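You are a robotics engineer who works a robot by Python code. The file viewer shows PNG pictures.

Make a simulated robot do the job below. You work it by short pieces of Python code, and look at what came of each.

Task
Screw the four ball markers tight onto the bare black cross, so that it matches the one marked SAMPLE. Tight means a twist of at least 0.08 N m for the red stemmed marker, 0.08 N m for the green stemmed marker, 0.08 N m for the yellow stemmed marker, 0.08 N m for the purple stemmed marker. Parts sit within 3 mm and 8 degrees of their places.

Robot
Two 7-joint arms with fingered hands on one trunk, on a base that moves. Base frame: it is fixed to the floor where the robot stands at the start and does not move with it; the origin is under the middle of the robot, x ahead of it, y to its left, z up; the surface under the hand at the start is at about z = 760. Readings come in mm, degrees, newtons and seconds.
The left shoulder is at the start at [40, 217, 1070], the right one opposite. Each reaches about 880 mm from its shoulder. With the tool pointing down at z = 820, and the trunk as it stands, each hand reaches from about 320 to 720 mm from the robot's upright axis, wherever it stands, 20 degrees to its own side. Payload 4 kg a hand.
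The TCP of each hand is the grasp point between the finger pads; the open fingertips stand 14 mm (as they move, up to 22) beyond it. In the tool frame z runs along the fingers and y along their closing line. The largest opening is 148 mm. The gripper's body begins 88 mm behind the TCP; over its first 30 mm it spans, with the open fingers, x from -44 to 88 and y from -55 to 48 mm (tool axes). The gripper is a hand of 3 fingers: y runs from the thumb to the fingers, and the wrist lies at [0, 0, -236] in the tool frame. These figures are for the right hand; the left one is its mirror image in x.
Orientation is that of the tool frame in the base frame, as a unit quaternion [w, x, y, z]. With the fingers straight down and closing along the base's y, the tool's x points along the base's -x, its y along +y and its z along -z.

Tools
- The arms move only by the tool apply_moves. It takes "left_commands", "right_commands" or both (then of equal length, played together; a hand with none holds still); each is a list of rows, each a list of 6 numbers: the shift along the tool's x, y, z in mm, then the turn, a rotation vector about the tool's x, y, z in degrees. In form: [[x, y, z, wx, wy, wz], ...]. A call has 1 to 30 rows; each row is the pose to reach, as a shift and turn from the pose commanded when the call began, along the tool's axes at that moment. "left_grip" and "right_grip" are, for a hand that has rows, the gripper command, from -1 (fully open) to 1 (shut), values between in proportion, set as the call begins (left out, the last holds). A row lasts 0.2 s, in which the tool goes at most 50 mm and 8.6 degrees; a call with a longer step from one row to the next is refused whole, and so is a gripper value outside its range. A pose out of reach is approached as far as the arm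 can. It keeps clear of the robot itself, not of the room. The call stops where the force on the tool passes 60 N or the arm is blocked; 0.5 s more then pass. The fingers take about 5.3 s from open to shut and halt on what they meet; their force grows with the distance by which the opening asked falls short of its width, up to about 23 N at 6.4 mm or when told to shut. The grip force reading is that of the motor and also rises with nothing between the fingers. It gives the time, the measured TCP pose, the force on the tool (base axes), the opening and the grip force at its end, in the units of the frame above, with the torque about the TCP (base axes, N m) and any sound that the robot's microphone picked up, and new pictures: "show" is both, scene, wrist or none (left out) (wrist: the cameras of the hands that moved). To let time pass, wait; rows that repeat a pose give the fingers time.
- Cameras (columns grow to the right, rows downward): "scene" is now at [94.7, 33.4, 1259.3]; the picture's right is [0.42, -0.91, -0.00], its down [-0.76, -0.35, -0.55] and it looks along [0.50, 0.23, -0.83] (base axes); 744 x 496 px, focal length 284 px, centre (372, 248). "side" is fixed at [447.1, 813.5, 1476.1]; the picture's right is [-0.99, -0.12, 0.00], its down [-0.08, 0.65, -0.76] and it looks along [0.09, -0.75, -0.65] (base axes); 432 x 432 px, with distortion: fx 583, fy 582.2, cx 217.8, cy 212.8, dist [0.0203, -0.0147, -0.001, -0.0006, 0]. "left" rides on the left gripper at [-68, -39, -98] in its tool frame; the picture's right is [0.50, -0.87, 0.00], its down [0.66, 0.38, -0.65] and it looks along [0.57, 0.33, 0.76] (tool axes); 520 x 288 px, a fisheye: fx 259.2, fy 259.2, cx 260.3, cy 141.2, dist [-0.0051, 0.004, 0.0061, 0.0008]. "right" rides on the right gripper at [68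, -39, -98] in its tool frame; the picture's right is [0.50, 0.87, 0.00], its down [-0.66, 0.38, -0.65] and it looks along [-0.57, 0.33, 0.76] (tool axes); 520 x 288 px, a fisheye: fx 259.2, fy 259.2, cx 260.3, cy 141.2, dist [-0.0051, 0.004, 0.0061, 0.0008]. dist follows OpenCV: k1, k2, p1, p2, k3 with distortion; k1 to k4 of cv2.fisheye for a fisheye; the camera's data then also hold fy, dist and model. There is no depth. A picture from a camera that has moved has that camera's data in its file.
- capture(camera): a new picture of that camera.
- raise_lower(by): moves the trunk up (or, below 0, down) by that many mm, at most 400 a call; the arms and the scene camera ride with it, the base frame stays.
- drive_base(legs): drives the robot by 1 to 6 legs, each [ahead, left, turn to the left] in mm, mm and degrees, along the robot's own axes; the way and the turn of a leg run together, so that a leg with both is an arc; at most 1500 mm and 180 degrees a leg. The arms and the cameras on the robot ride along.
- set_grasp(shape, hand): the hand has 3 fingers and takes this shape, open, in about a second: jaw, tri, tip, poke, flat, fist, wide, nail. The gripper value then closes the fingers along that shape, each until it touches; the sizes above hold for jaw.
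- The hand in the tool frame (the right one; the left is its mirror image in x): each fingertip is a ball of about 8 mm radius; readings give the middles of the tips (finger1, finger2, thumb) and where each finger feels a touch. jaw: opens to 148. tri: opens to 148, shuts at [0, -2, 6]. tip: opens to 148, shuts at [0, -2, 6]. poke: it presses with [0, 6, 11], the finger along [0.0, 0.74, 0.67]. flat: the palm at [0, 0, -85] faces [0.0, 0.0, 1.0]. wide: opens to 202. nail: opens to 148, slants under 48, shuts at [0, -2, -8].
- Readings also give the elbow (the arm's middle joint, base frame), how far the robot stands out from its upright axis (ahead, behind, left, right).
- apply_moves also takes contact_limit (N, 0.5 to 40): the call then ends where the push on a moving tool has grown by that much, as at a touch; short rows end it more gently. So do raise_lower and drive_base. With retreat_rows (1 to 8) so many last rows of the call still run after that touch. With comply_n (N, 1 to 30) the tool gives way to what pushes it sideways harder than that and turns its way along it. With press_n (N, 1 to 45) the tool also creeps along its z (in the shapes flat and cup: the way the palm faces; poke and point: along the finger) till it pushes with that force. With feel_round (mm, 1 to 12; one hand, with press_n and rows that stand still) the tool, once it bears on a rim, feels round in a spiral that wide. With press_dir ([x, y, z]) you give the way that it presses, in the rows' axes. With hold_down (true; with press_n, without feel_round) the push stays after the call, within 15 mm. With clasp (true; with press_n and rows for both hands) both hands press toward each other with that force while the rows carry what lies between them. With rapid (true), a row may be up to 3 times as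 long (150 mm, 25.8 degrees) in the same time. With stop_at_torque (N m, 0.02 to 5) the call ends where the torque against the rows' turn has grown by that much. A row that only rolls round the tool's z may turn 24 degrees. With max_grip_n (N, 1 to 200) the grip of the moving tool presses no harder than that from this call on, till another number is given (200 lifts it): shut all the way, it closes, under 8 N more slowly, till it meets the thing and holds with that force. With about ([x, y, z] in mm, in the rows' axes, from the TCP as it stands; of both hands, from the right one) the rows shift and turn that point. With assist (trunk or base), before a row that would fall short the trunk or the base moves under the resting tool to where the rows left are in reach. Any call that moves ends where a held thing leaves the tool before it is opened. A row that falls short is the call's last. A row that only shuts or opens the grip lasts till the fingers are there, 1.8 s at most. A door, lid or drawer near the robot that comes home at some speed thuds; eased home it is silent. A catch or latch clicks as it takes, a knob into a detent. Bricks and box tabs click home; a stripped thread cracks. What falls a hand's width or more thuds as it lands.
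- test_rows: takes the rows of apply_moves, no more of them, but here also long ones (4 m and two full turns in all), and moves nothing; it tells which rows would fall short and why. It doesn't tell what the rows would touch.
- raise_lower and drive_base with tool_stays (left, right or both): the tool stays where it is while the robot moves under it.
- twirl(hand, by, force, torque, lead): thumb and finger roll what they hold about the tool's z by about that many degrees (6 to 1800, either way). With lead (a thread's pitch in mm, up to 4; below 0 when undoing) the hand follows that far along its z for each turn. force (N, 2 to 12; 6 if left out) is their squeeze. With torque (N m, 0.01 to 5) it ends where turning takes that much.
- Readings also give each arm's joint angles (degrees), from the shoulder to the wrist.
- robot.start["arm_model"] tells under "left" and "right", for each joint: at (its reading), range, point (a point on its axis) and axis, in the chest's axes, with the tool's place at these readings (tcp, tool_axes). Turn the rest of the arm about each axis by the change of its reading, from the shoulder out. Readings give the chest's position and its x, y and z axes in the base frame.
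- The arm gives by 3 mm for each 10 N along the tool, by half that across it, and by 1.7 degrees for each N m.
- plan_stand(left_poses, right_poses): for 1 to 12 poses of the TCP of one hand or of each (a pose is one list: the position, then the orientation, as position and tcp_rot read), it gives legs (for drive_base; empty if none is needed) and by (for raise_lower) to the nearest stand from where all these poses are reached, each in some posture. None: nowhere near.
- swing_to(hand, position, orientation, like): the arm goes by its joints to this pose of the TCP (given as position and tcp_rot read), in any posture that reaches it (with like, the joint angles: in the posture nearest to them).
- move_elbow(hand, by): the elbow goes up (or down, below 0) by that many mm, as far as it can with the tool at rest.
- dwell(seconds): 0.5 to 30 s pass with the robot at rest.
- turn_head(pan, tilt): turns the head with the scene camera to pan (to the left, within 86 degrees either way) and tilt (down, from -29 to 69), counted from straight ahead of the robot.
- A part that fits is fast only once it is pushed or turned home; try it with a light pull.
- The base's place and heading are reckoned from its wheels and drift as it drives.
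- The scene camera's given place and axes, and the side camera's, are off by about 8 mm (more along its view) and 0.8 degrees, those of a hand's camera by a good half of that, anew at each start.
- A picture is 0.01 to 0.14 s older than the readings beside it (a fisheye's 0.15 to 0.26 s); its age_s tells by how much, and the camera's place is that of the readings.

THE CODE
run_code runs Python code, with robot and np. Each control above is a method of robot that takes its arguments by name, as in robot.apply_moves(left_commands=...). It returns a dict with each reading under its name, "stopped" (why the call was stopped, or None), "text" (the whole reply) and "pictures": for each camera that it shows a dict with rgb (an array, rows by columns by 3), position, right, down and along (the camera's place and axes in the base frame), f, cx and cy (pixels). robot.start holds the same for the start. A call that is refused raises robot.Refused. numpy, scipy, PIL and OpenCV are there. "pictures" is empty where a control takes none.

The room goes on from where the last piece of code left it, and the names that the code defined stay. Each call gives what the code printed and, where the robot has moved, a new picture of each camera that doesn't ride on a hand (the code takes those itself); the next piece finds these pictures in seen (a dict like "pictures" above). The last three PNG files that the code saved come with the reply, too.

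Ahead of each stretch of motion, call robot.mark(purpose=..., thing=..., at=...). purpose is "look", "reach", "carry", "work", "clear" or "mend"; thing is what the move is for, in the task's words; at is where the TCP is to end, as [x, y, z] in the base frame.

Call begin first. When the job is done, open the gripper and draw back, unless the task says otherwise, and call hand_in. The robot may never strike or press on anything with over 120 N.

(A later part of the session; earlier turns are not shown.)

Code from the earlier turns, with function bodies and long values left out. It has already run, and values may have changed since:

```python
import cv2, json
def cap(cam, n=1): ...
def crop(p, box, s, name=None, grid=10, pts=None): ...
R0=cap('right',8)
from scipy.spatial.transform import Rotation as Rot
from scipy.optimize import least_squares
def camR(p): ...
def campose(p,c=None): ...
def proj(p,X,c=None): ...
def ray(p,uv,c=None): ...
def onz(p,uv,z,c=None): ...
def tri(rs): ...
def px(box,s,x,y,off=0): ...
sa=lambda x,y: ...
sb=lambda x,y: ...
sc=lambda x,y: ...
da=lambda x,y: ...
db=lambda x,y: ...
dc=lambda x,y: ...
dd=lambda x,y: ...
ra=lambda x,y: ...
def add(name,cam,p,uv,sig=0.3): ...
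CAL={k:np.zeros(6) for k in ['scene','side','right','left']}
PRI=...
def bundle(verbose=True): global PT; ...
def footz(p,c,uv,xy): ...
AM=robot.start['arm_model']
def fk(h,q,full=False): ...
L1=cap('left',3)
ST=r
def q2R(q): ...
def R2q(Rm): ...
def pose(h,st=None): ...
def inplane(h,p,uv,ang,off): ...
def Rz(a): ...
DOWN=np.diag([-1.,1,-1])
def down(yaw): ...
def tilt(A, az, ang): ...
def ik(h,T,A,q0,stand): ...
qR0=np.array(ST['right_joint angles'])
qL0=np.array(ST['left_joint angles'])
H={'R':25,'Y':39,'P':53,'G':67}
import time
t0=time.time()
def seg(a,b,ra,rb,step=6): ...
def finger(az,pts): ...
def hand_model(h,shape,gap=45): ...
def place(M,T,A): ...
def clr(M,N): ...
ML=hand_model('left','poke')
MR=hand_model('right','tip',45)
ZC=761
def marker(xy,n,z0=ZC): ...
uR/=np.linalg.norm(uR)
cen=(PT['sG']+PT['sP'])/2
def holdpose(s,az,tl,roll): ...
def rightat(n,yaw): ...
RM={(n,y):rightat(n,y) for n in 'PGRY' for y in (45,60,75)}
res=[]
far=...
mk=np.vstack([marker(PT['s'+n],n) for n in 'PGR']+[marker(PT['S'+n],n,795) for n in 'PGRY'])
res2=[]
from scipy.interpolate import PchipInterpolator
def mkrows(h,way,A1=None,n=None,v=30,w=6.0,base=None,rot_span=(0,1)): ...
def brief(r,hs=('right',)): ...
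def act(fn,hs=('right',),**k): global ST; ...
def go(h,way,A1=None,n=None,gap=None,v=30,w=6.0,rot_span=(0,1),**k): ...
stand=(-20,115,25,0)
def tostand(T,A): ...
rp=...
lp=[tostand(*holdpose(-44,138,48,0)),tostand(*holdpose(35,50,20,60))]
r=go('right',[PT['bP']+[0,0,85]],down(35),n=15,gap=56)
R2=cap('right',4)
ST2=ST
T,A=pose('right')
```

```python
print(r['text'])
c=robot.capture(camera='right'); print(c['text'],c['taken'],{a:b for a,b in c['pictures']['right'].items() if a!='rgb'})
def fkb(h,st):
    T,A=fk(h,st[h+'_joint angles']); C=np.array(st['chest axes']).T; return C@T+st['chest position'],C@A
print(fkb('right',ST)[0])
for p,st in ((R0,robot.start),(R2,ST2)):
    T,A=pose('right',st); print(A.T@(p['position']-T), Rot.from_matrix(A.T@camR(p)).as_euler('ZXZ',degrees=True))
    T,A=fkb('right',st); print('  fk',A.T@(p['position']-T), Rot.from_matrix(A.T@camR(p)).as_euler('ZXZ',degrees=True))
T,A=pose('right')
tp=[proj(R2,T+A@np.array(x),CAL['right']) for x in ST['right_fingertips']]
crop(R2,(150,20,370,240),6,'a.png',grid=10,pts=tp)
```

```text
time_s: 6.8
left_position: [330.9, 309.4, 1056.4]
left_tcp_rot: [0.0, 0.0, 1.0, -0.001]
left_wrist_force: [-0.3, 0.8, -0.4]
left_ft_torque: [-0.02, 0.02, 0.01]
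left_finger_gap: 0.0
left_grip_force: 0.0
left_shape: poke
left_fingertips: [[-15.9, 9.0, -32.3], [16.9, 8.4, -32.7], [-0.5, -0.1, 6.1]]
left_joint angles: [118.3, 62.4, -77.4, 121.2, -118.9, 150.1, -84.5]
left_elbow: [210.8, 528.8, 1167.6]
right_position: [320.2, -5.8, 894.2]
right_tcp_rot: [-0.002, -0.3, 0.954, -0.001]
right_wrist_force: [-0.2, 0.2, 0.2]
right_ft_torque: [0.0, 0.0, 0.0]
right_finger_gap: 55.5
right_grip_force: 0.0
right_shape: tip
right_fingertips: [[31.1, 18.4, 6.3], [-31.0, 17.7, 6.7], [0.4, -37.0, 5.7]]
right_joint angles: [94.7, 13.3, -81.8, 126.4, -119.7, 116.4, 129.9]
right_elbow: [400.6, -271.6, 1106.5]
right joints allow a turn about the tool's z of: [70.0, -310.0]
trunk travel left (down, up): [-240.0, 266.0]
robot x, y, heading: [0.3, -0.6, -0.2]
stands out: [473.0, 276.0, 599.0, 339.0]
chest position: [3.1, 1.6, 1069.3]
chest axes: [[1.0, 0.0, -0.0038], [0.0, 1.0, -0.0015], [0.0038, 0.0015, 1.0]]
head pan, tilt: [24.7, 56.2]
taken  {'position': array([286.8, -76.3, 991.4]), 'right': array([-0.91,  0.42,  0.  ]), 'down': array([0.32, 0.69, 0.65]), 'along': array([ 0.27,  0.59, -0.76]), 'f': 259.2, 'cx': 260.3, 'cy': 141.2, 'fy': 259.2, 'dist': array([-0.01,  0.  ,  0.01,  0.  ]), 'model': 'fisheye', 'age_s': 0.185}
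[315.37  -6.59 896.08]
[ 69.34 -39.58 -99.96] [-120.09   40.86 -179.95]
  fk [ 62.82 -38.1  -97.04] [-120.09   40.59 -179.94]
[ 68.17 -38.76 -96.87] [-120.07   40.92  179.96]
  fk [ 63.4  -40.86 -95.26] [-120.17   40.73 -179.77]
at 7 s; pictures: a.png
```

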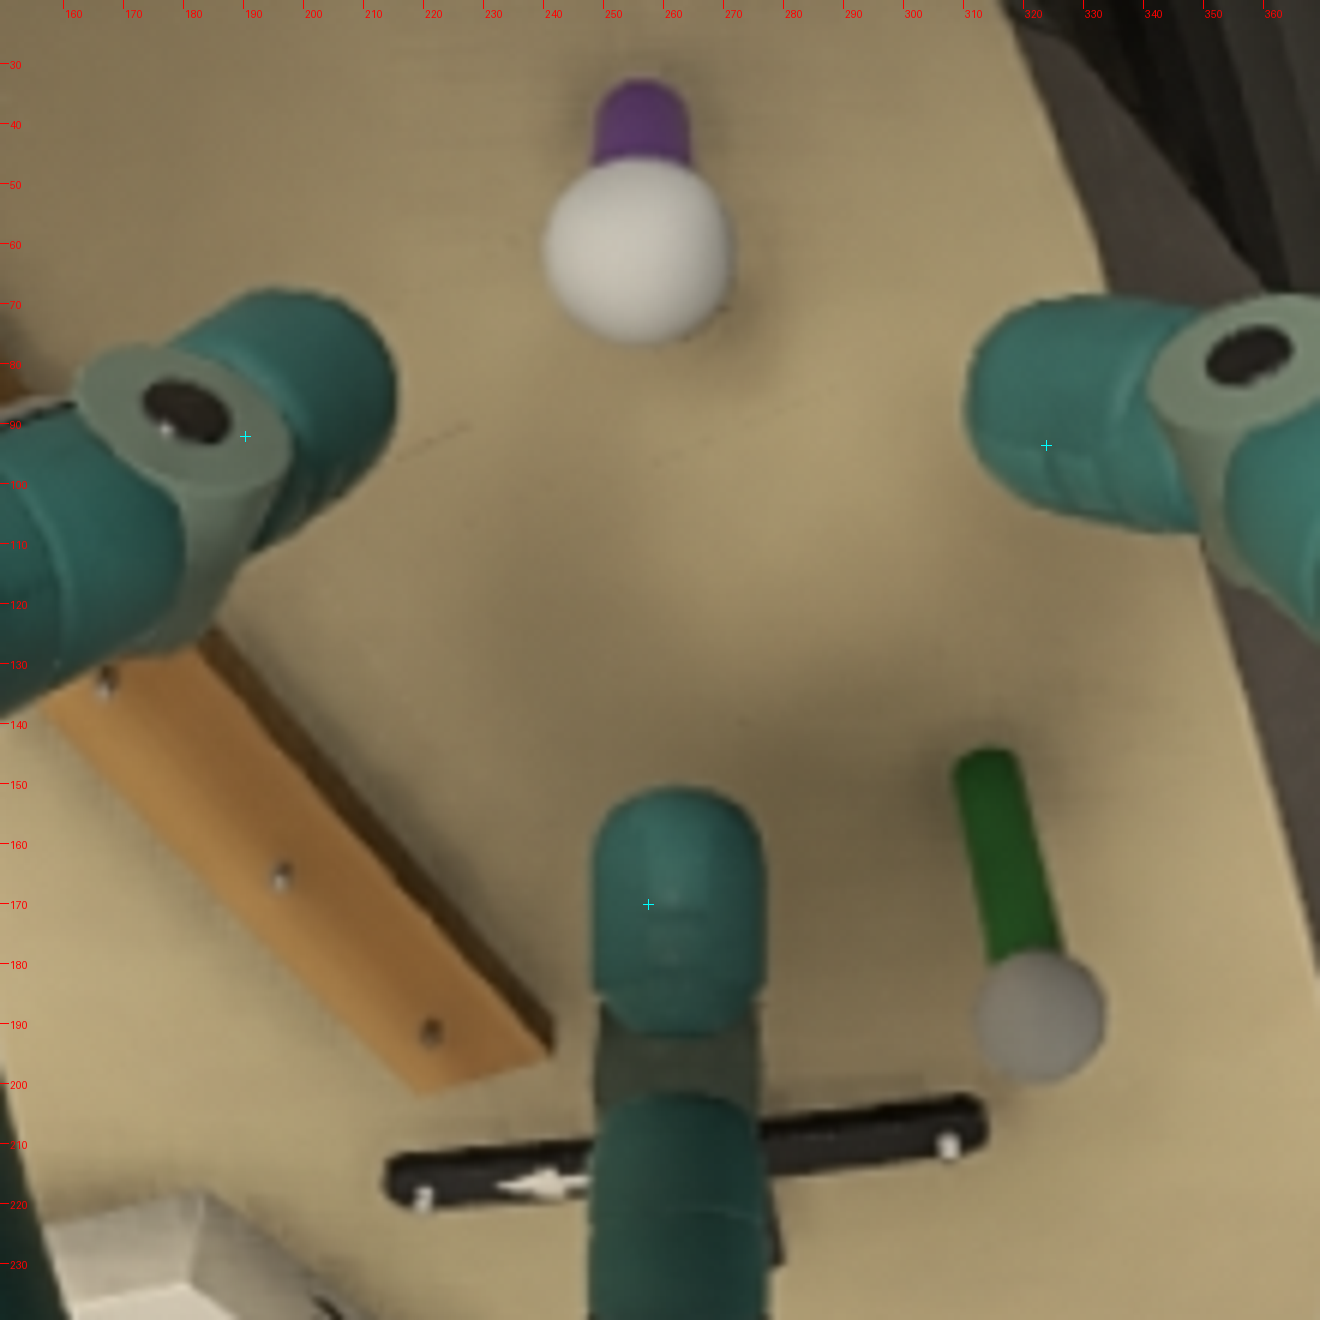

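```python
from scipy.ndimage import map_coordinates, gaussian_filter1d
def samp(p,uv):
    a=np.asarray(p['rgb'],float); return np.stack([map_coordinates(a[...,k],[uv[:,1],uv[:,0]],order=1,mode='nearest') for k in range(3)],1)
def edge_along(p,c,d,r0,r1):
    rs=np.arange(r0,r1,0.1); col=samp(p,np.array(c)+rs[:,None]*d)
    g=np.linalg.norm(gaussian_filter1d(col,7,axis=0,order=1,mode='nearest'),axis=1); i=g.argmax()
    return np.array(c)+rs[i]*d,g[i]*10,(2<i<len(rs)-3)
def edges(p,c,r,angs,w=3,gmin=3):
    o=[]
    for a in angs:
        d=np.array([np.cos(np.radians(a)),np.sin(np.radians(a))]); e,g,ok=edge_along(p,c,d,r-w,r+w)
        if ok and g>gmin: o.append(e)
    return np.array(o)
def camframe(p): q=dict(p); q.update(position=np.zeros(3),right=[1,0,0],down=[0,1,0],along=[0,0,1]); return q
def cone(p,c,r,angs=range(0,360,5),w=3):
    q=camframe(p)
    for it in range(3):
        E=edges(p,c,r,angs,w if it==0 else 2); Dv=np.array([ray(q,e)[1] for e in E])
        f=lambda x:np.arccos(np.clip(Dv@ray(q,x[:2])[1],-1,1))*p['f']-x[2]
        s=least_squares(f,[*c,r],loss='cauchy',f_scale=0.2,diff_step=1e-4); c=s.x[:2]; r=np.median(np.linalg.norm(E-c,axis=1))
    return c,s.x[2]/p['f'],np.median(np.abs(s.fun)),E
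def toolcam(h):
    s=1 if h=='right' else -1
    p=dict(R2 if h=='right' else L1); T,A=pose(h,ST2); Rm=A.T@camR(p)
    p.update(position=np.array([s*68.,-39.2,-98]),right=Rm[:,0],down=Rm[:,1],along=Rm[:,2]); return p
TC={h:toolcam(h) for h in ('left','right')}
TIPOBS=[]; allE=[]
for p,st,specs in [(R2,ST2,[((328,86.5),18,range(110,280,5)),((262.3,165),14.5,range(180,361,5)),((197.5,85),18,range(-110,55,5))]),
                   (R0,robot.start,[((407,50),16,range(150,320,5)),((261,207),12.5,range(180,361,5)),((117,50),16,range(-140,30,5))])]:
    for (c,rr,an),X in zip(specs,st['right_fingertips']):
        c,al,res,E=cone(p,c,rr,an); X=np.array(X)
        print(c,'r mm',np.sin(al)*np.linalg.norm(X-TC['right']['position']),res,proj(TC['right'],X)-c)
        TIPOBS.append((X,c)); 
        if p is R2: allE+=list(E)
cb,al,res,E=cone(R2,(256,61),16); allE+=list(E); print(cb,12.5/np.sin(al),res)
cg,alg,res,E=cone(R2,(323,188.5),11); allE+=list(E); print(cg,12.5/np.sin(alg),res)
cr,alr,res,E=cone(R2,(55,175),7,w=2); print(cr,12.5/np.sin(alr),res)
r2=lambda x,y:px((150,20),6,x,y)
O2={'bP':cb,'bG':cg,'bR':cr,'p1':r2(431,1036),'p2':r2(281,881),'p3':r2(104,690),'sR':r2(423,1204),'sY':r2(949,1153),'c1':r2(203,1283)}
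# free resection of this view
f=lambda c:np.concatenate([proj(R2,PT[n],c)-uv for n,uv in O2.items()])
s=least_squares(f,CAL['right']); print('resect',s.x,np.round(s.fun,1))
f=lambda c:np.r_[np.concatenate([(proj(TC['right'],X,c)-uv)/0.8 for X,uv in TIPOBS]),c/PRI['right']]
s=least_squares(f,np.zeros(6)); HC={'right':s.x}; print('tips',s.x,np.round(s.fun,1))
t,d=ray(TC['right'],cb,HC['right']); print('ball in tool',t+d*12.5/np.sin(al))
crop(R2,(150,20,370,240),6,'a.png',grid=10,pts=allE[::2])
```

```text
[328.08  86.86] r mm 8.598353433394651 0.11748204388459627 [-1.54  7.12]
[262.55 165.06] r mm 8.859125162577671 0.21132996270828208 [-2.89  5.81]
[197.67  85.88] r mm 8.6479155258713 0.09162971891490201 [-5.42  6.53]
[408.91  52.93] r mm 8.788002776303513 0.1450416344821459 [1.84 3.66]
[261.2  207.34] r mm 9.087857497468892 0.16035850078371539 [-1.99  6.99]
[115.91  50.55] r mm 8.850354654910419 0.10733803364623107 [-7.83  5.72]
[255.91  60.95] 215.31796406766944 0.11161632020162049
[323.06 189.08] 292.37800721315784 0.20374818087009317
[ 55.55 175.39] 496.4874929620475 0.1764807937445756
resect [ 0.09  1.8  -3.3  -0.32  0.35  0.32] [-0.4  0.2  0.2 -0.1  0.2 -0.   0.4  0.6  0.2 -0.1  0.5  0.1  0.5 -0.2
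  0.5 -0.6 -2.2  0.2]
tips [-1.75  3.57 -3.66 -0.09  0.02 -0.1 ] [-0.3  1.5 -0.2 -1.3  0.2  0.1  0.2 -0.9  0.2  0.8 -0.2 -0.1 -0.6  1.2
 -0.9 -0.3  0.1 -0.3]
ball in tool [-8.55 -1.13 94.68]
at 7 s; pictures: a.png
```

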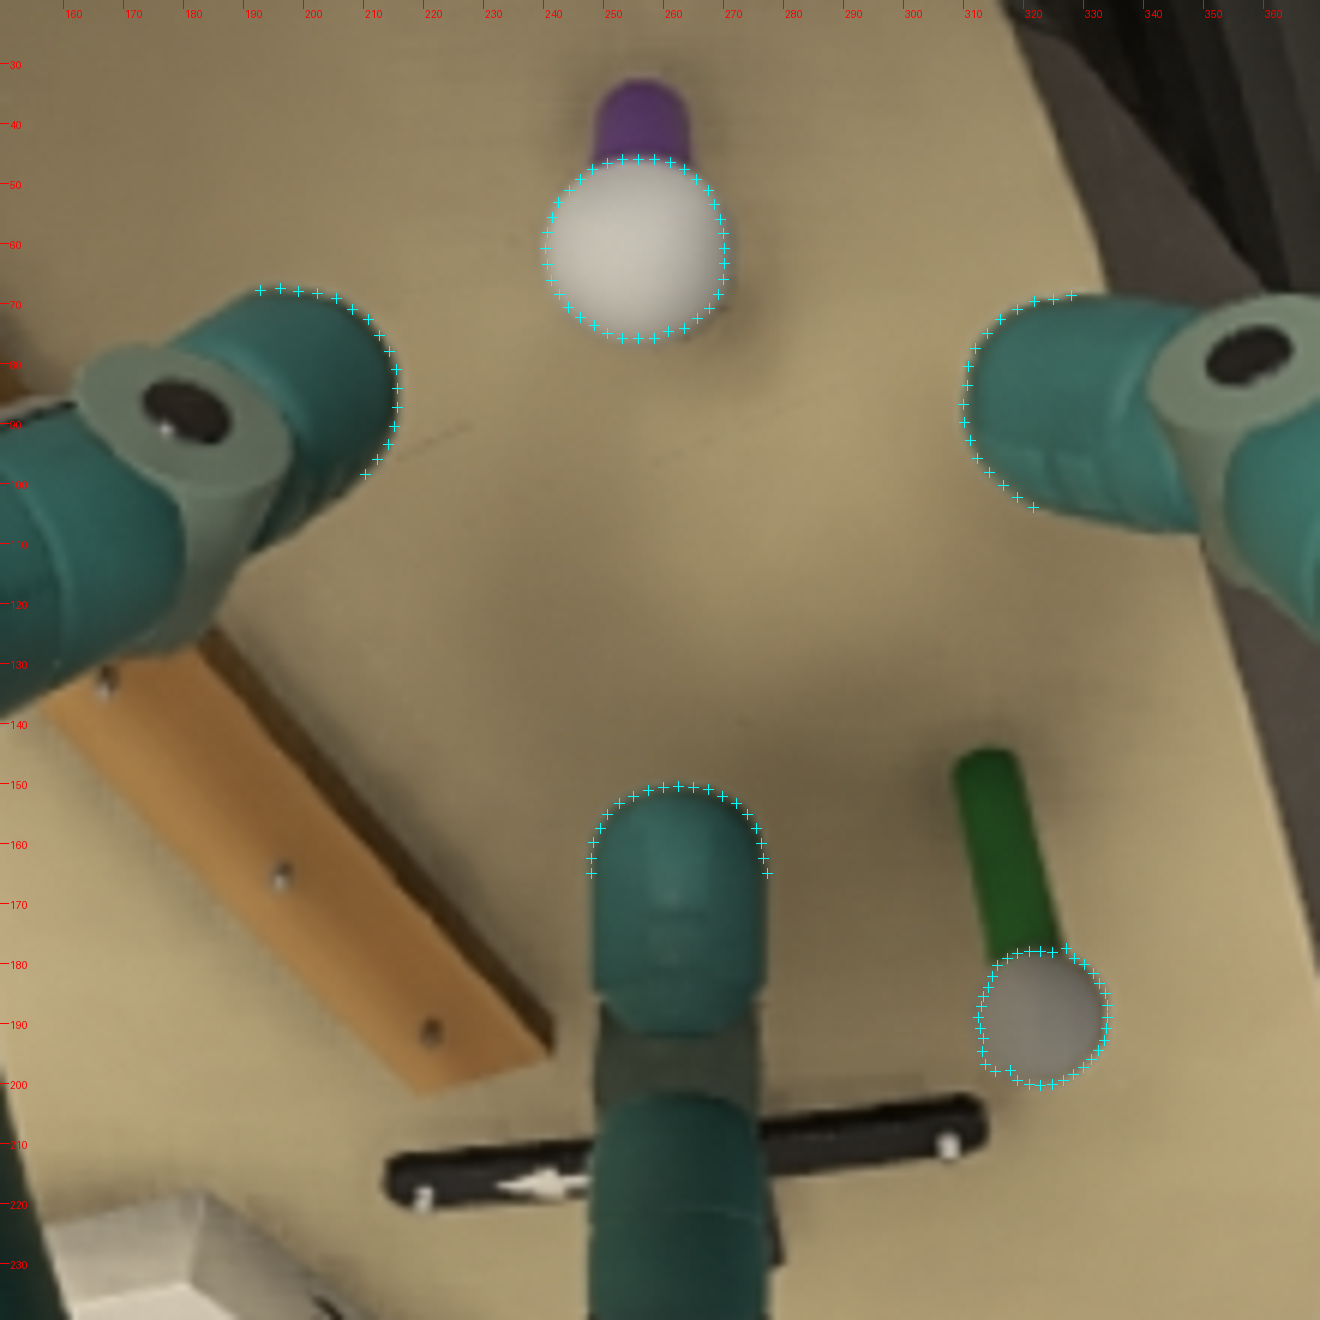

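```python
def rel(h,d,rv=(0,0,0),n=None,gap=None,hold=0,**k):
    d=np.r_[d,rv].astype(float); n=n or int(max(1,np.ceil(np.linalg.norm(d[:3])/12)))
    u=np.arange(1,n+1)/n; u=0.5*u+0.5*(3*u**2-2*u**3); u=np.r_[u,np.ones(hold)]
    k[h+'_commands']=[(d*x).round(3).tolist() for x in u]
    if gap is not None: k[h+'_grip']=1-gap/74
    return act(robot.apply_moves,(h,),**k)
r=rel('right',[-4.5,-3.2,52],gap=44)
R3=cap('right',4); S3=cap('scene',4); ST3=ST
T,A=pose('right'); print(A.T@(R3['position']-T), A.T@(R3['position']-R2['position']), A.T@(T-pose('right',ST2)[0]))
crop(R3,(150,30,370,280),5,'a.png',grid=10)
crop(S3,(400,240,500,335),8,'b.png',grid=10)
```

```text
t 8.1 stopped None
  right [326.7  -4.6 844. ] z [ -0.18  -0.18 -57.3 ] F [-0.6, -0.5, 0.4] M [-0.01, 0.01, 0.0] gap 44.2 gf 0.0 
   tips [[25.4, 15.0, 5.8], [-26.2, 15.8, 6.6], [0.1, -30.0, 6.0]] q [89.5, 13.6, -87.4, 126.3, -125.9, 112.8, 130.7]
  extra {"right joints allow a turn about the tool's z of": [70.0, -310.0]}
[ 68.28 -38.93 -97.37] [-6.12 -2.86 49.68] [-6.24 -2.7  50.17]
at 8 s; pictures: scene, side, a.png, b.png
```

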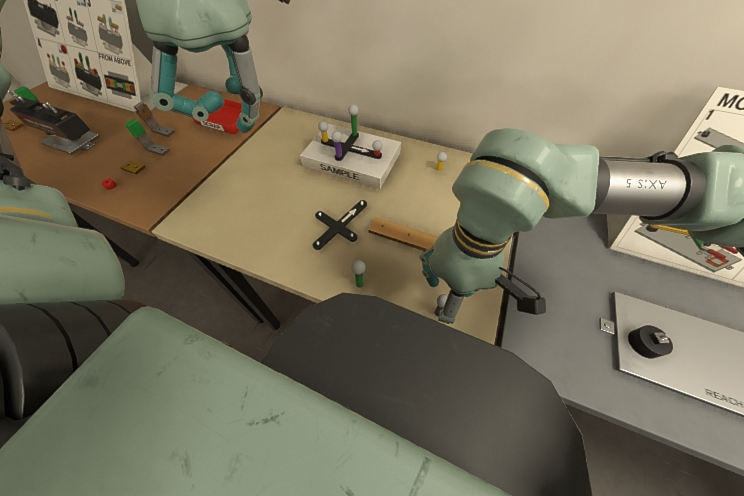

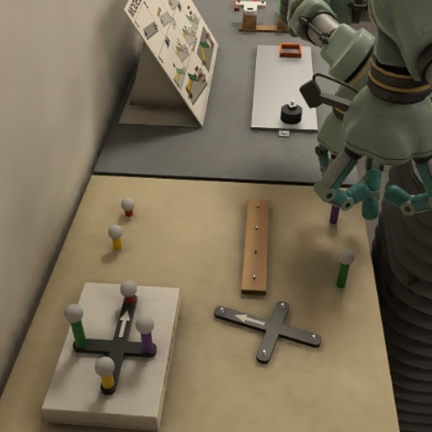

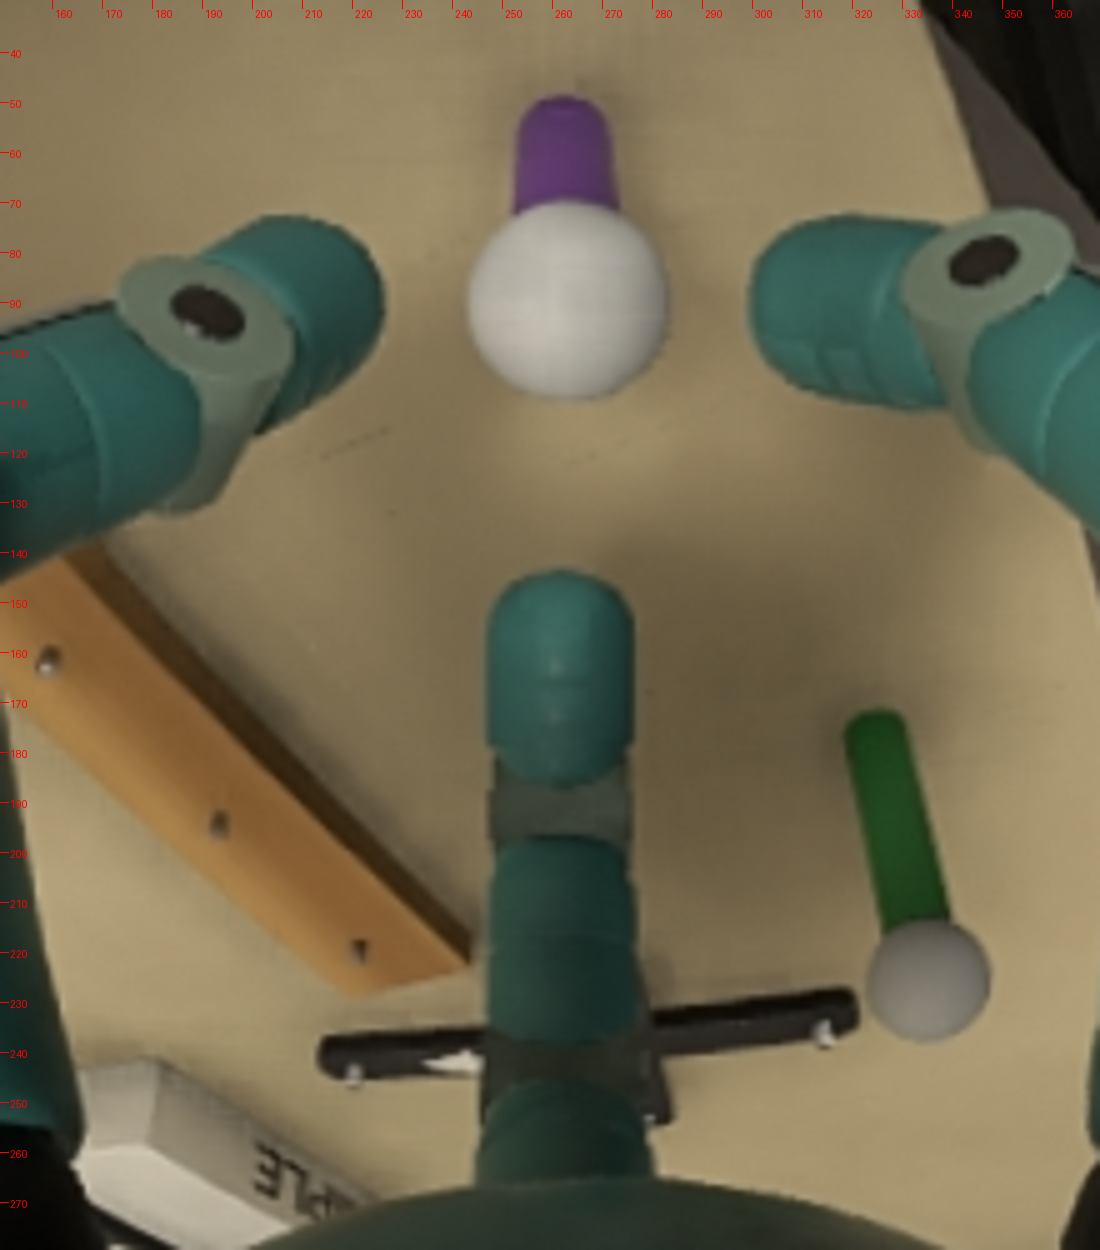

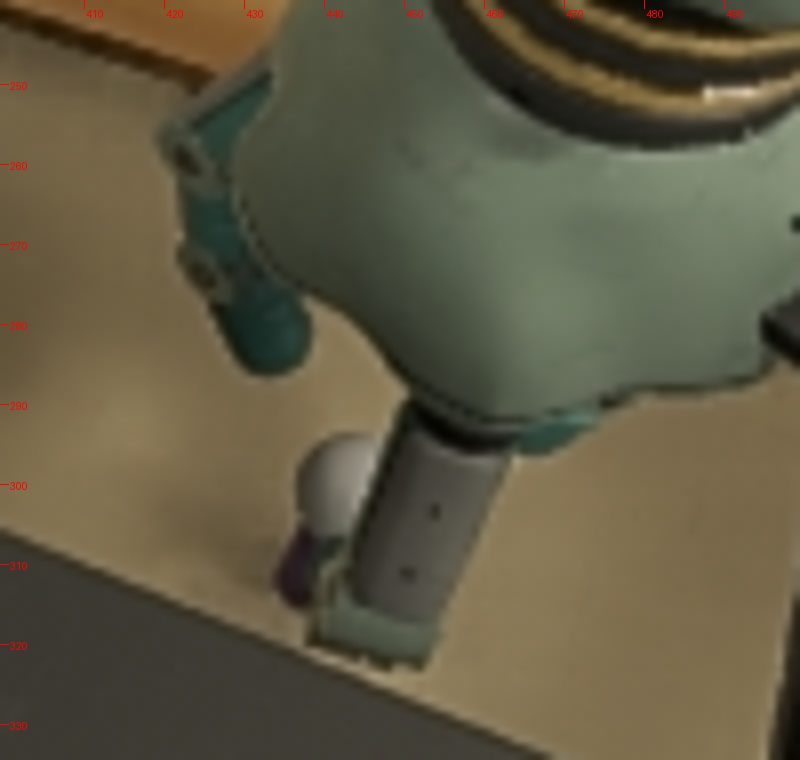

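```python
def ballfit(p,c,r,angs=range(0,360,5),w=3):
    a=np.asarray(p['rgb'],float); yy,xx=np.mgrid[:a.shape[0],:a.shape[1]]
    m=np.hypot(xx-c[0],yy-c[1])<0.8*r; col=a[m].mean(0); col/=np.linalg.norm(col)
    q=dict(p); q['rgb']=4*(a-(a@col)[...,None]*col)
    return cone(q,c,r,angs,w)
c2,a2,e2,E2=ballfit(R2,(256,61),16); c3,a3,e3,E3=ballfit(R3,(263,89),20)
print(c2,12.5/np.sin(a2),e2,c3,12.5/np.sin(a3),e3)
g2=ballfit(R2,(323,188.5),11); g3=ballfit(R3,(335,225.5),12); print(g2[:3],g3[:3])
for (c,rr,an),X in zip([((317.5,91),18,range(110,280,5)),((261.5,158),14.5,range(180,361,5)),((208,90.5),18,range(-110,55,5))],ST3['right_fingertips']):
    c,al,res,E=cone(R3,c,rr,an); TIPOBS.append((np.array(X),c)); print(c,proj(TC['right'],np.array(X),HC['right'])-c)
f=lambda c:np.r_[np.concatenate([(proj(TC['right'],X,c)-uv)/0.8 for X,uv in TIPOBS]),(c-[0,0,0,-.2,.3,.1])/PRI['right']]
s=least_squares(f,np.zeros(6)); HC['right']=s.x; print(s.x)
def balltool(c,al,h='right'):
    t,d=ray(TC[h],c,HC[h]); return t+d*12.5/np.sin(al)
print(balltool(c2,a2),balltool(c3,a3))
r3=lambda x,y:px((150,30),5,x,y)
O2.pop('c1',None); O2['bP']=c2; O2['bG']=g2[0]
O3={'bP':c3,'bG':g3[0],'p1':r3(359,956),'p2':r3(217,829),'p3':r3(45,665),'sR':r3(354,1080),'sY':r3(825,1040)}
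for n,uv in O2.items(): add(n,'r2',R2,uv)
for n,uv in O3.items(): add(n,'r3',R3,uv)
for k in ('r2','r3'): CAL[k]=CAL['right'].copy(); PRI[k]=np.array([3,3,4,.3,.3,.3])
bundle(False)
for k in CAL: print(k,CAL[k])
for p,k in ((R2,'r2'),(R3,'r3')):
    Rm,t=campose(p,CAL[k]); Rt,tt=campose(TC['right'],HC['right']); print(t,np.linalg.norm(PT['bP']-t),tt+Rt@Rm.T@(PT['bP']-t))
for mv in ([-4.5,-3.2,52],[-6.2,-2.8,50]):
    t,d=ray(TC['right'],c2,HC['right']); print(tri([(t-np.array(mv),d),ray(TC['right'],c3,HC['right'])]))
crop(R3,(220,40,310,120),10,'a.png',grid=10,pts=E3)
```

```text
[256.18  61.36] 205.8654067099216 0.06814957252004383 [263.36  89.89] 160.78979789508878 0.07811033451667804
(array([322.66, 189.05]), np.float64(0.042383833817511075), np.float64(0.1083193672643743)) (array([335.12, 225.75]), np.float64(0.04584045098938832), np.float64(0.1386746450421592))
[317.15  90.77] [-1.31  3.03]
[261.7 158.6] [ 2.04 -0.43]
[208.39  90.62] [2.23 1.43]
[-2.17  3.65 -3.14 -0.13  0.26 -0.03]
[-5.65 -1.84 86.16] [-1.36  1.42 36.88]
scene [ 3.21  0.8   8.01 -0.02  0.82  0.46]
side [ 0.72  7.7  -1.54 -0.09  0.45  0.26]
right [-0.4  -0.42  0.28 -0.18  0.07 -0.15]
left [-0. -0.  0. -0.  0. -0.]
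r2 [-0.33  1.25 -1.42 -0.06  0.19  0.14]
r3 [ 0.51  0.41 -3.16 -0.21  0.14 -0.06]
[287.11 -76.42 993.29] 204.74545367133732 [-5.38 -2.03 85.08]
[292.1  -76.66 944.36] 159.97365430343913 [-0.97  1.14 36.21]
[-4.63  3.35 43.48]
[ 3.66 -1.19 27.19]
at 8 s; pictures: a.png
```

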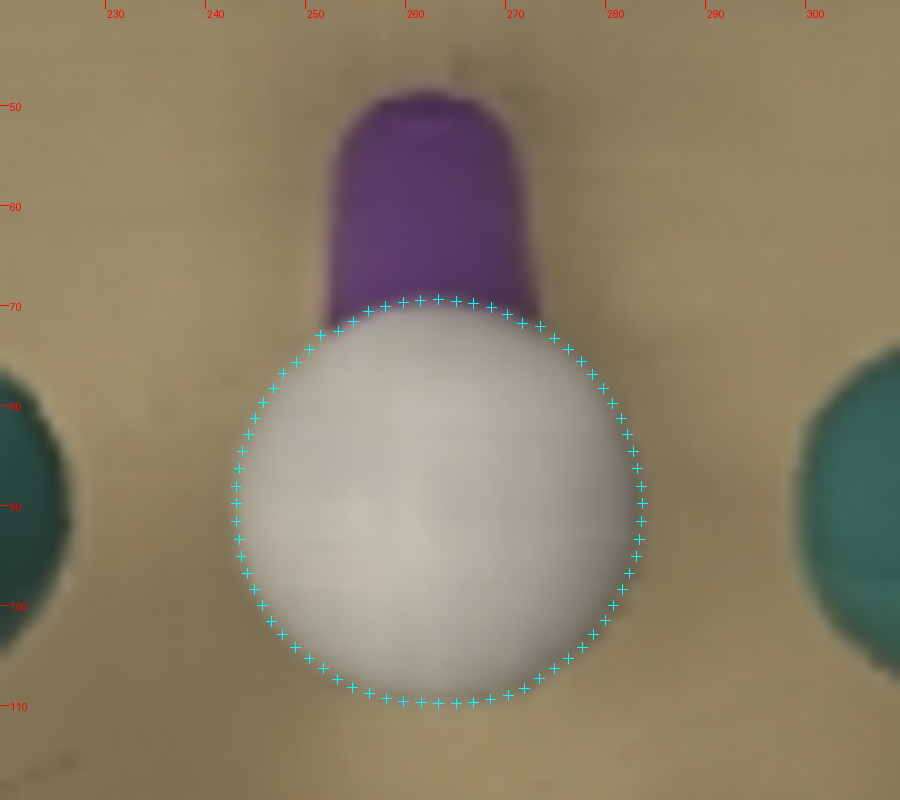

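```python
def nomtips(gap): r=gap/2+8; return [np.array([r*np.cos(np.radians(a)),r*np.sin(np.radians(a)),6]) for a in (30,150,270)]
NT=nomtips(56)+nomtips(148)+nomtips(44)
f=lambda c:np.r_[np.concatenate([(proj(TC['right'],X,c)-o[1])/0.5 for X,o in zip(NT,TIPOBS)]),(c-[0,0,0,-.15,.15,0])/PRI['right']]
s=least_squares(f,np.zeros(6)); HC['right']=s.x; print(s.x,np.round(s.fun*.5,1))
b=balltool(c3,a3); print(b)
r=rel('right',b-[0,0,6],gap=35,n=4)
R4=cap('right',4); ST4=ST
c4,a4,e4,E4=ballfit(R4,proj(TC['right'],np.array([0,0,6.]),HC['right']),24.3,w=4); print(c4,e4,balltool(c4,a4))
crop(R4,(180,40,340,180),7,'a.png',grid=10,pts=list(E4)+[proj(TC['right'],x,HC['right']) for x in nomtips(35)])
```

```text
[-1.73  3.55 -2.81 -0.19  0.18 -0.13] [-0.8  0.2 -0.6 -0.2  0.7  0.5  0.7 -1.3  0.1  0.3 -0.6 -1.  -1.   1.2
  0.4 -0.8  1.1  0.8 -0.3  0.6 -0.4 -0.1  0.  -0.2]
[-1.53  1.7  37.11]
t 9.5 stopped None
  right [326.2  -2.6 810. ] z [ -0.18  -0.18 -57.3 ] F [0.3, 0.3, 0.3] M [-0.01, 0.03, 0.02] gap 34.1 gf 0.1 
   tips [[23.3, 12.7, 6.7], [-21.4, 12.3, 6.0], [-0.4, -26.2, 6.1]] q [86.3, 13.3, -90.7, 126.0, -129.8, 110.8, 131.7]
  extra {"right joints allow a turn about the tool's z of": [70.0, -320.0]}
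[263.05 121.95] 0.08770543572438072 [0.08 0.15 1.14]
at 9 s; pictures: scene, side, a.png
```

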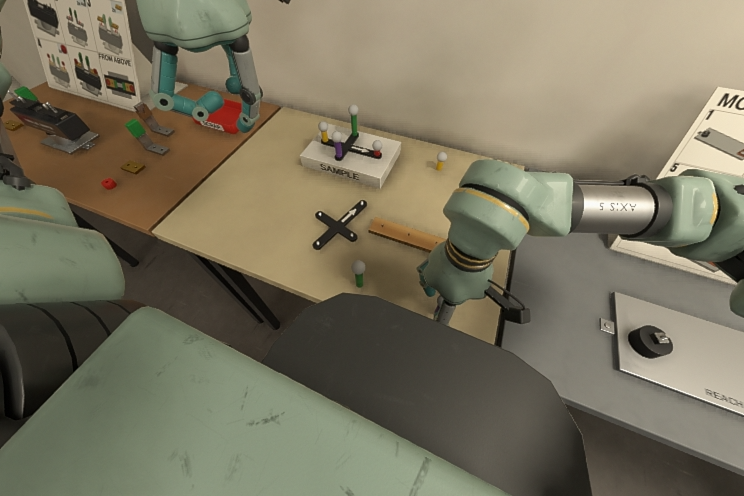

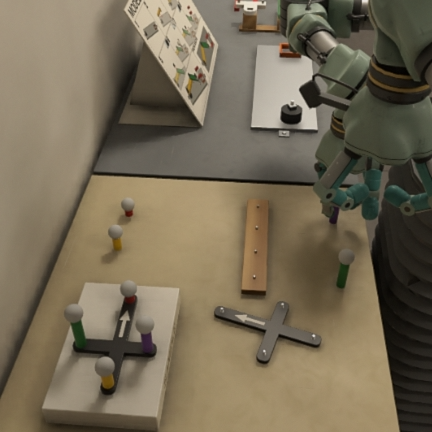

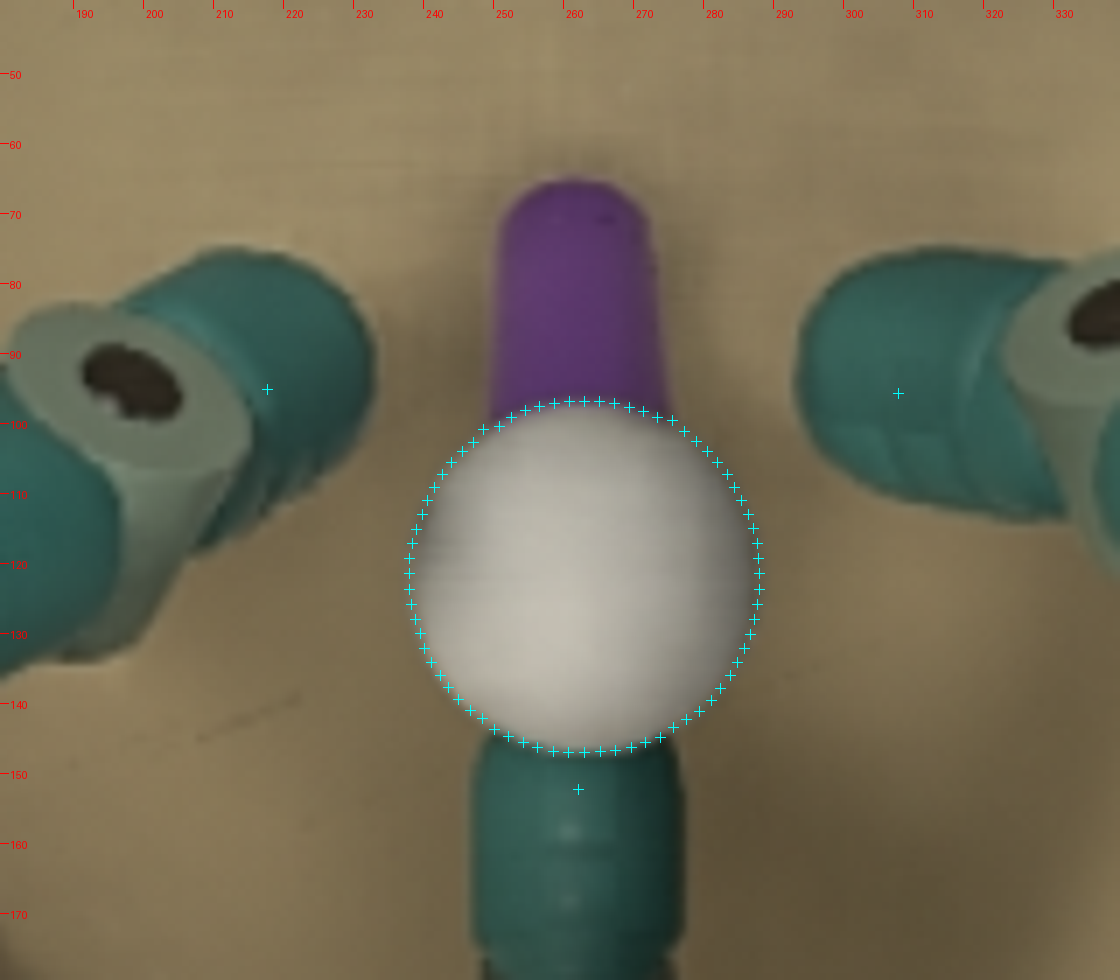

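```python
print(ST4['chest position'],ST3['chest position'],ST2['chest position'],[fkb('right',s)[0] for s in (ST2,ST3,ST4)])
def seeball(guess=(0,0,6),n=4,name='a.png',angs=range(0,360,5)):
    global RL
    RL=cap('right',n); X=np.array(guess,float); c=proj(TC['right'],X,HC['right']); rr=259.2*12.5/np.linalg.norm(X-campose(TC['right'],HC['right'])[1])
    c,a,e,E=ballfit(RL,c,rr,angs,w=6); c,a,e,E=ballfit(RL,c,a*259.2,angs); b=balltool(c,a); print('ball px',c,'res %.2f'%e,'tool',b)
    if name: crop(RL,(180,20,340,180),6,name,grid=10,pts=list(E[::2]))
    return b
r=rel('right',[0,0,-4.5],gap=30,n=2)
b=seeball(); R5=RL; print(ST['chest position'],fkb('right',ST)[0])
```

```text
[3.2, 1.6, 1069.3] [3.2, 1.6, 1069.3] [3.1, 1.6, 1069.3] [array([315.37,  -6.59, 896.08]), array([321.68,  -5.4 , 844.34]), array([321.28,  -3.35, 812.9 ])]
t 10.4 stopped None
  right [325.7  -2.4 814.6] z [ -0.18  -0.18 -57.3 ] F [-0.1, 0.3, 0.1] M [0.0, -0.01, -0.02] gap 28.7 gf 0.2 
   tips [[18.6, 11.2, 6.0], [-18.8, 12.1, 6.4], [0.4, -23.6, 6.4]] q [86.7, 13.3, -90.3, 125.9, -129.3, 111.1, 131.5]
  extra {"right joints allow a turn about the tool's z of": [70.0, -320.0]}
ball px [262.88 115.46] res 0.12 tool [ 0.79 -0.33  5.52]
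[3.1, 1.6, 1069.3] [321.79  -3.46 816.74]
at 10 s; pictures: scene, side, a.png
```

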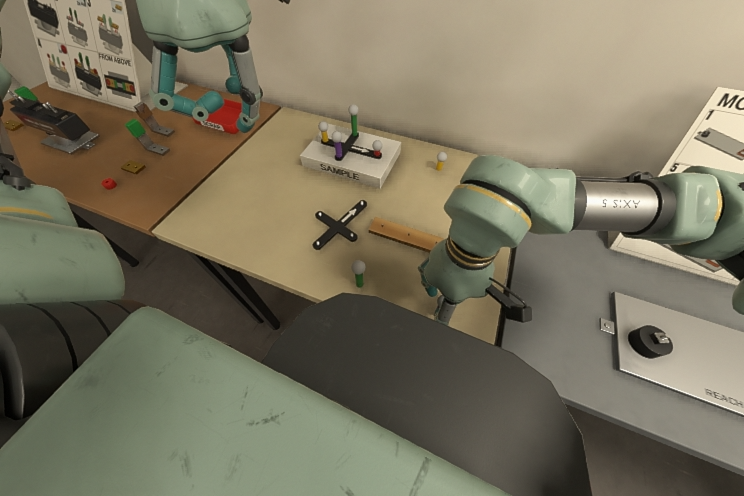

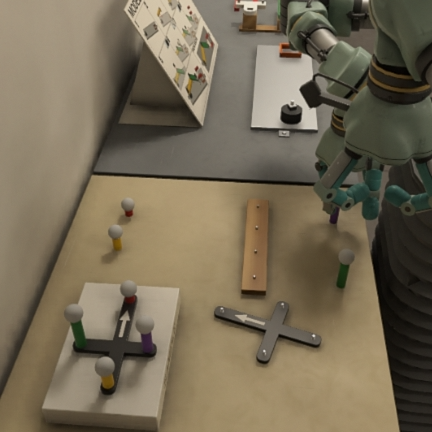

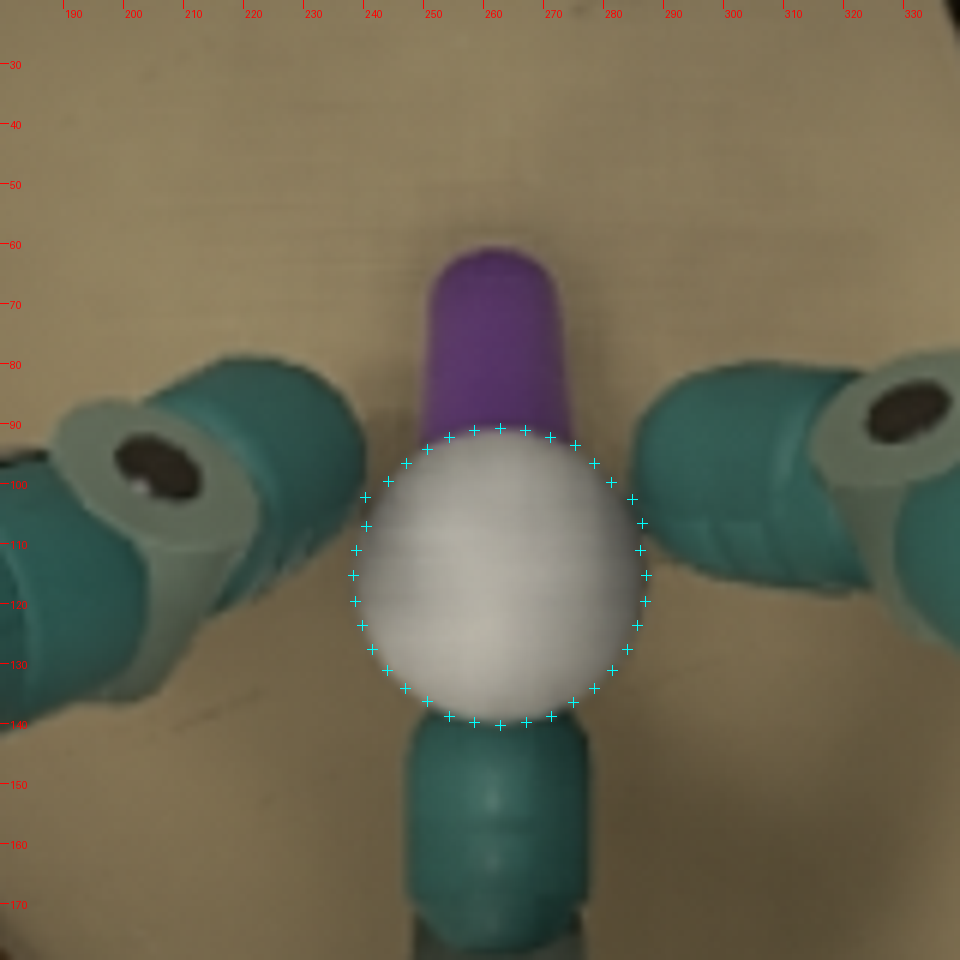

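```python
r=act(robot.apply_moves,right_commands=[[0]*6],right_grip=1,max_grip_n=14)
b=seeball(); R6=RL
def stemfit(p,b,Hh,rs=7.0,draw=None,fitH=True):
    # silhouette of the stem below a ball at b (tool frame): returns foot centre in the tool frame
    a=np.asarray(p['rgb'],float); P=lambda X:proj(TC['right'],X,HC['right'])
    th=np.radians(np.arange(0,360,4)); circ=np.c_[np.cos(th),np.sin(th),0*th]
    def hull(x):
        Rm=Rot.from_rotvec([-x[1]/Hh,x[0]/Hh,0]).as_matrix()
        X=np.vstack([(circ*x[3]+[0,0,x[2]])@Rm.T+b,(circ*x[3]+[0,0,0])@Rm.T+b]); return cv2.convexHull(P(X).astype(np.float32))
    x=np.array([0,0,Hh,rs]); cb=P(b); rb=259.2*12.5/np.linalg.norm(b-campose(TC['right'],HC['right'])[1])
    for it in range(3):
        hl=hull(x)[:,0].astype(float); hl=np.vstack([hl,hl[:1]]); s=np.r_[0,np.cumsum(np.linalg.norm(np.diff(hl,axis=0),axis=1))]; E=[]
        at=lambda u:np.array([np.interp(u%s[-1],s,hl[:,0]),np.interp(u%s[-1],s,hl[:,1])])
        for u in np.arange(0,s[-1],1.0):
            c=at(u)
            if np.linalg.norm(c-cb)<rb+2.5: continue
            tg=at(u+.5)-at(u-.5); d=np.array([tg[1],-tg[0]]); d/=np.linalg.norm(d)
            w=4 if it==0 else 2; e,g,ok=edge_along(p,c,d,-w,w)
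            if ok and g>4: E.append(e)
        f=lambda x:np.r_[[cv2.pointPolygonTest(hh,(float(e[0]),float(e[1])),True) for hh in [hull(x)] for e in E],(x[2]-Hh)*(0.001 if fitH else 50),np.dot(x[:2],[.866,-.5])*(50 if fitH else 0)]
        J=lambda x:np.array([(f(x+0.03*k)-f(x-0.03*k))/0.06 for k in np.eye(4)]).T
        so=least_squares(f,x,jac=J,loss='soft_l1',f_scale=0.3); x=so.x
    print('stem dx,dy,H,r',x,'res %.2f'%np.median(np.abs(so.fun)),len(E))
    if draw: crop(p,(210,35,315,150),9,draw,grid=10,pts=E[::2])
    return b+x[:3]
b5=np.array([0.79,-0.33,5.52])
print(stemfit(R3,balltool(c3,a3),52)); print(stemfit(R4,balltool(c4,a4),52)); print(stemfit(R5,b5,52)); print(stemfit(R6,b,52,draw='b.png'))
```

```text
t 11.4 stopped None
  right [325.7  -2.4 814.4] z [ -0.18  -0.18 -57.3 ] F [0.3, -1.1, 0.7] M [-0.02, 0.01, 0.04] gap 20.6 gf 10.1 
   tips [[15.7, 10.8, 5.8], [-13.1, 7.8, 5.3], [0.1, -18.4, 4.8]] q [86.7, 13.3, -90.3, 125.9, -129.3, 111.1, 131.5]
  extra {'left_mean force': [-0.26, -0.17, 0.17], 'right_mean force': [0.02, -0.14, 0.17], 'right_touch': [[12.4, 6.2, 4.6], [-7.7, 4.9, 4.0], [0.6, -12.5, 4.1]], "right joints allow a turn about the tool's z of": [70.0, -320.0]}
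ball px [264.27 116.1 ] res 0.13 tool [1.16 0.27 4.95]
stem dx,dy,H,r [-0.17 -0.29 52.59  7.43] res 0.10 53
[-1.69  1.41 89.71]
stem dx,dy,H,r [-0.22 -0.38 52.52  7.28] res 0.10 78
[-0.14 -0.23 53.66]
stem dx,dy,H,r [-0.1  -0.18 52.95  7.32] res 0.09 74
[ 0.69 -0.51 58.47]
stem dx,dy,H,r [-1.08 -1.88 57.74  7.47] res 0.13 81
[ 0.08 -1.61 62.68]
at 11 s; pictures: scene, side, a.png, b.png
```

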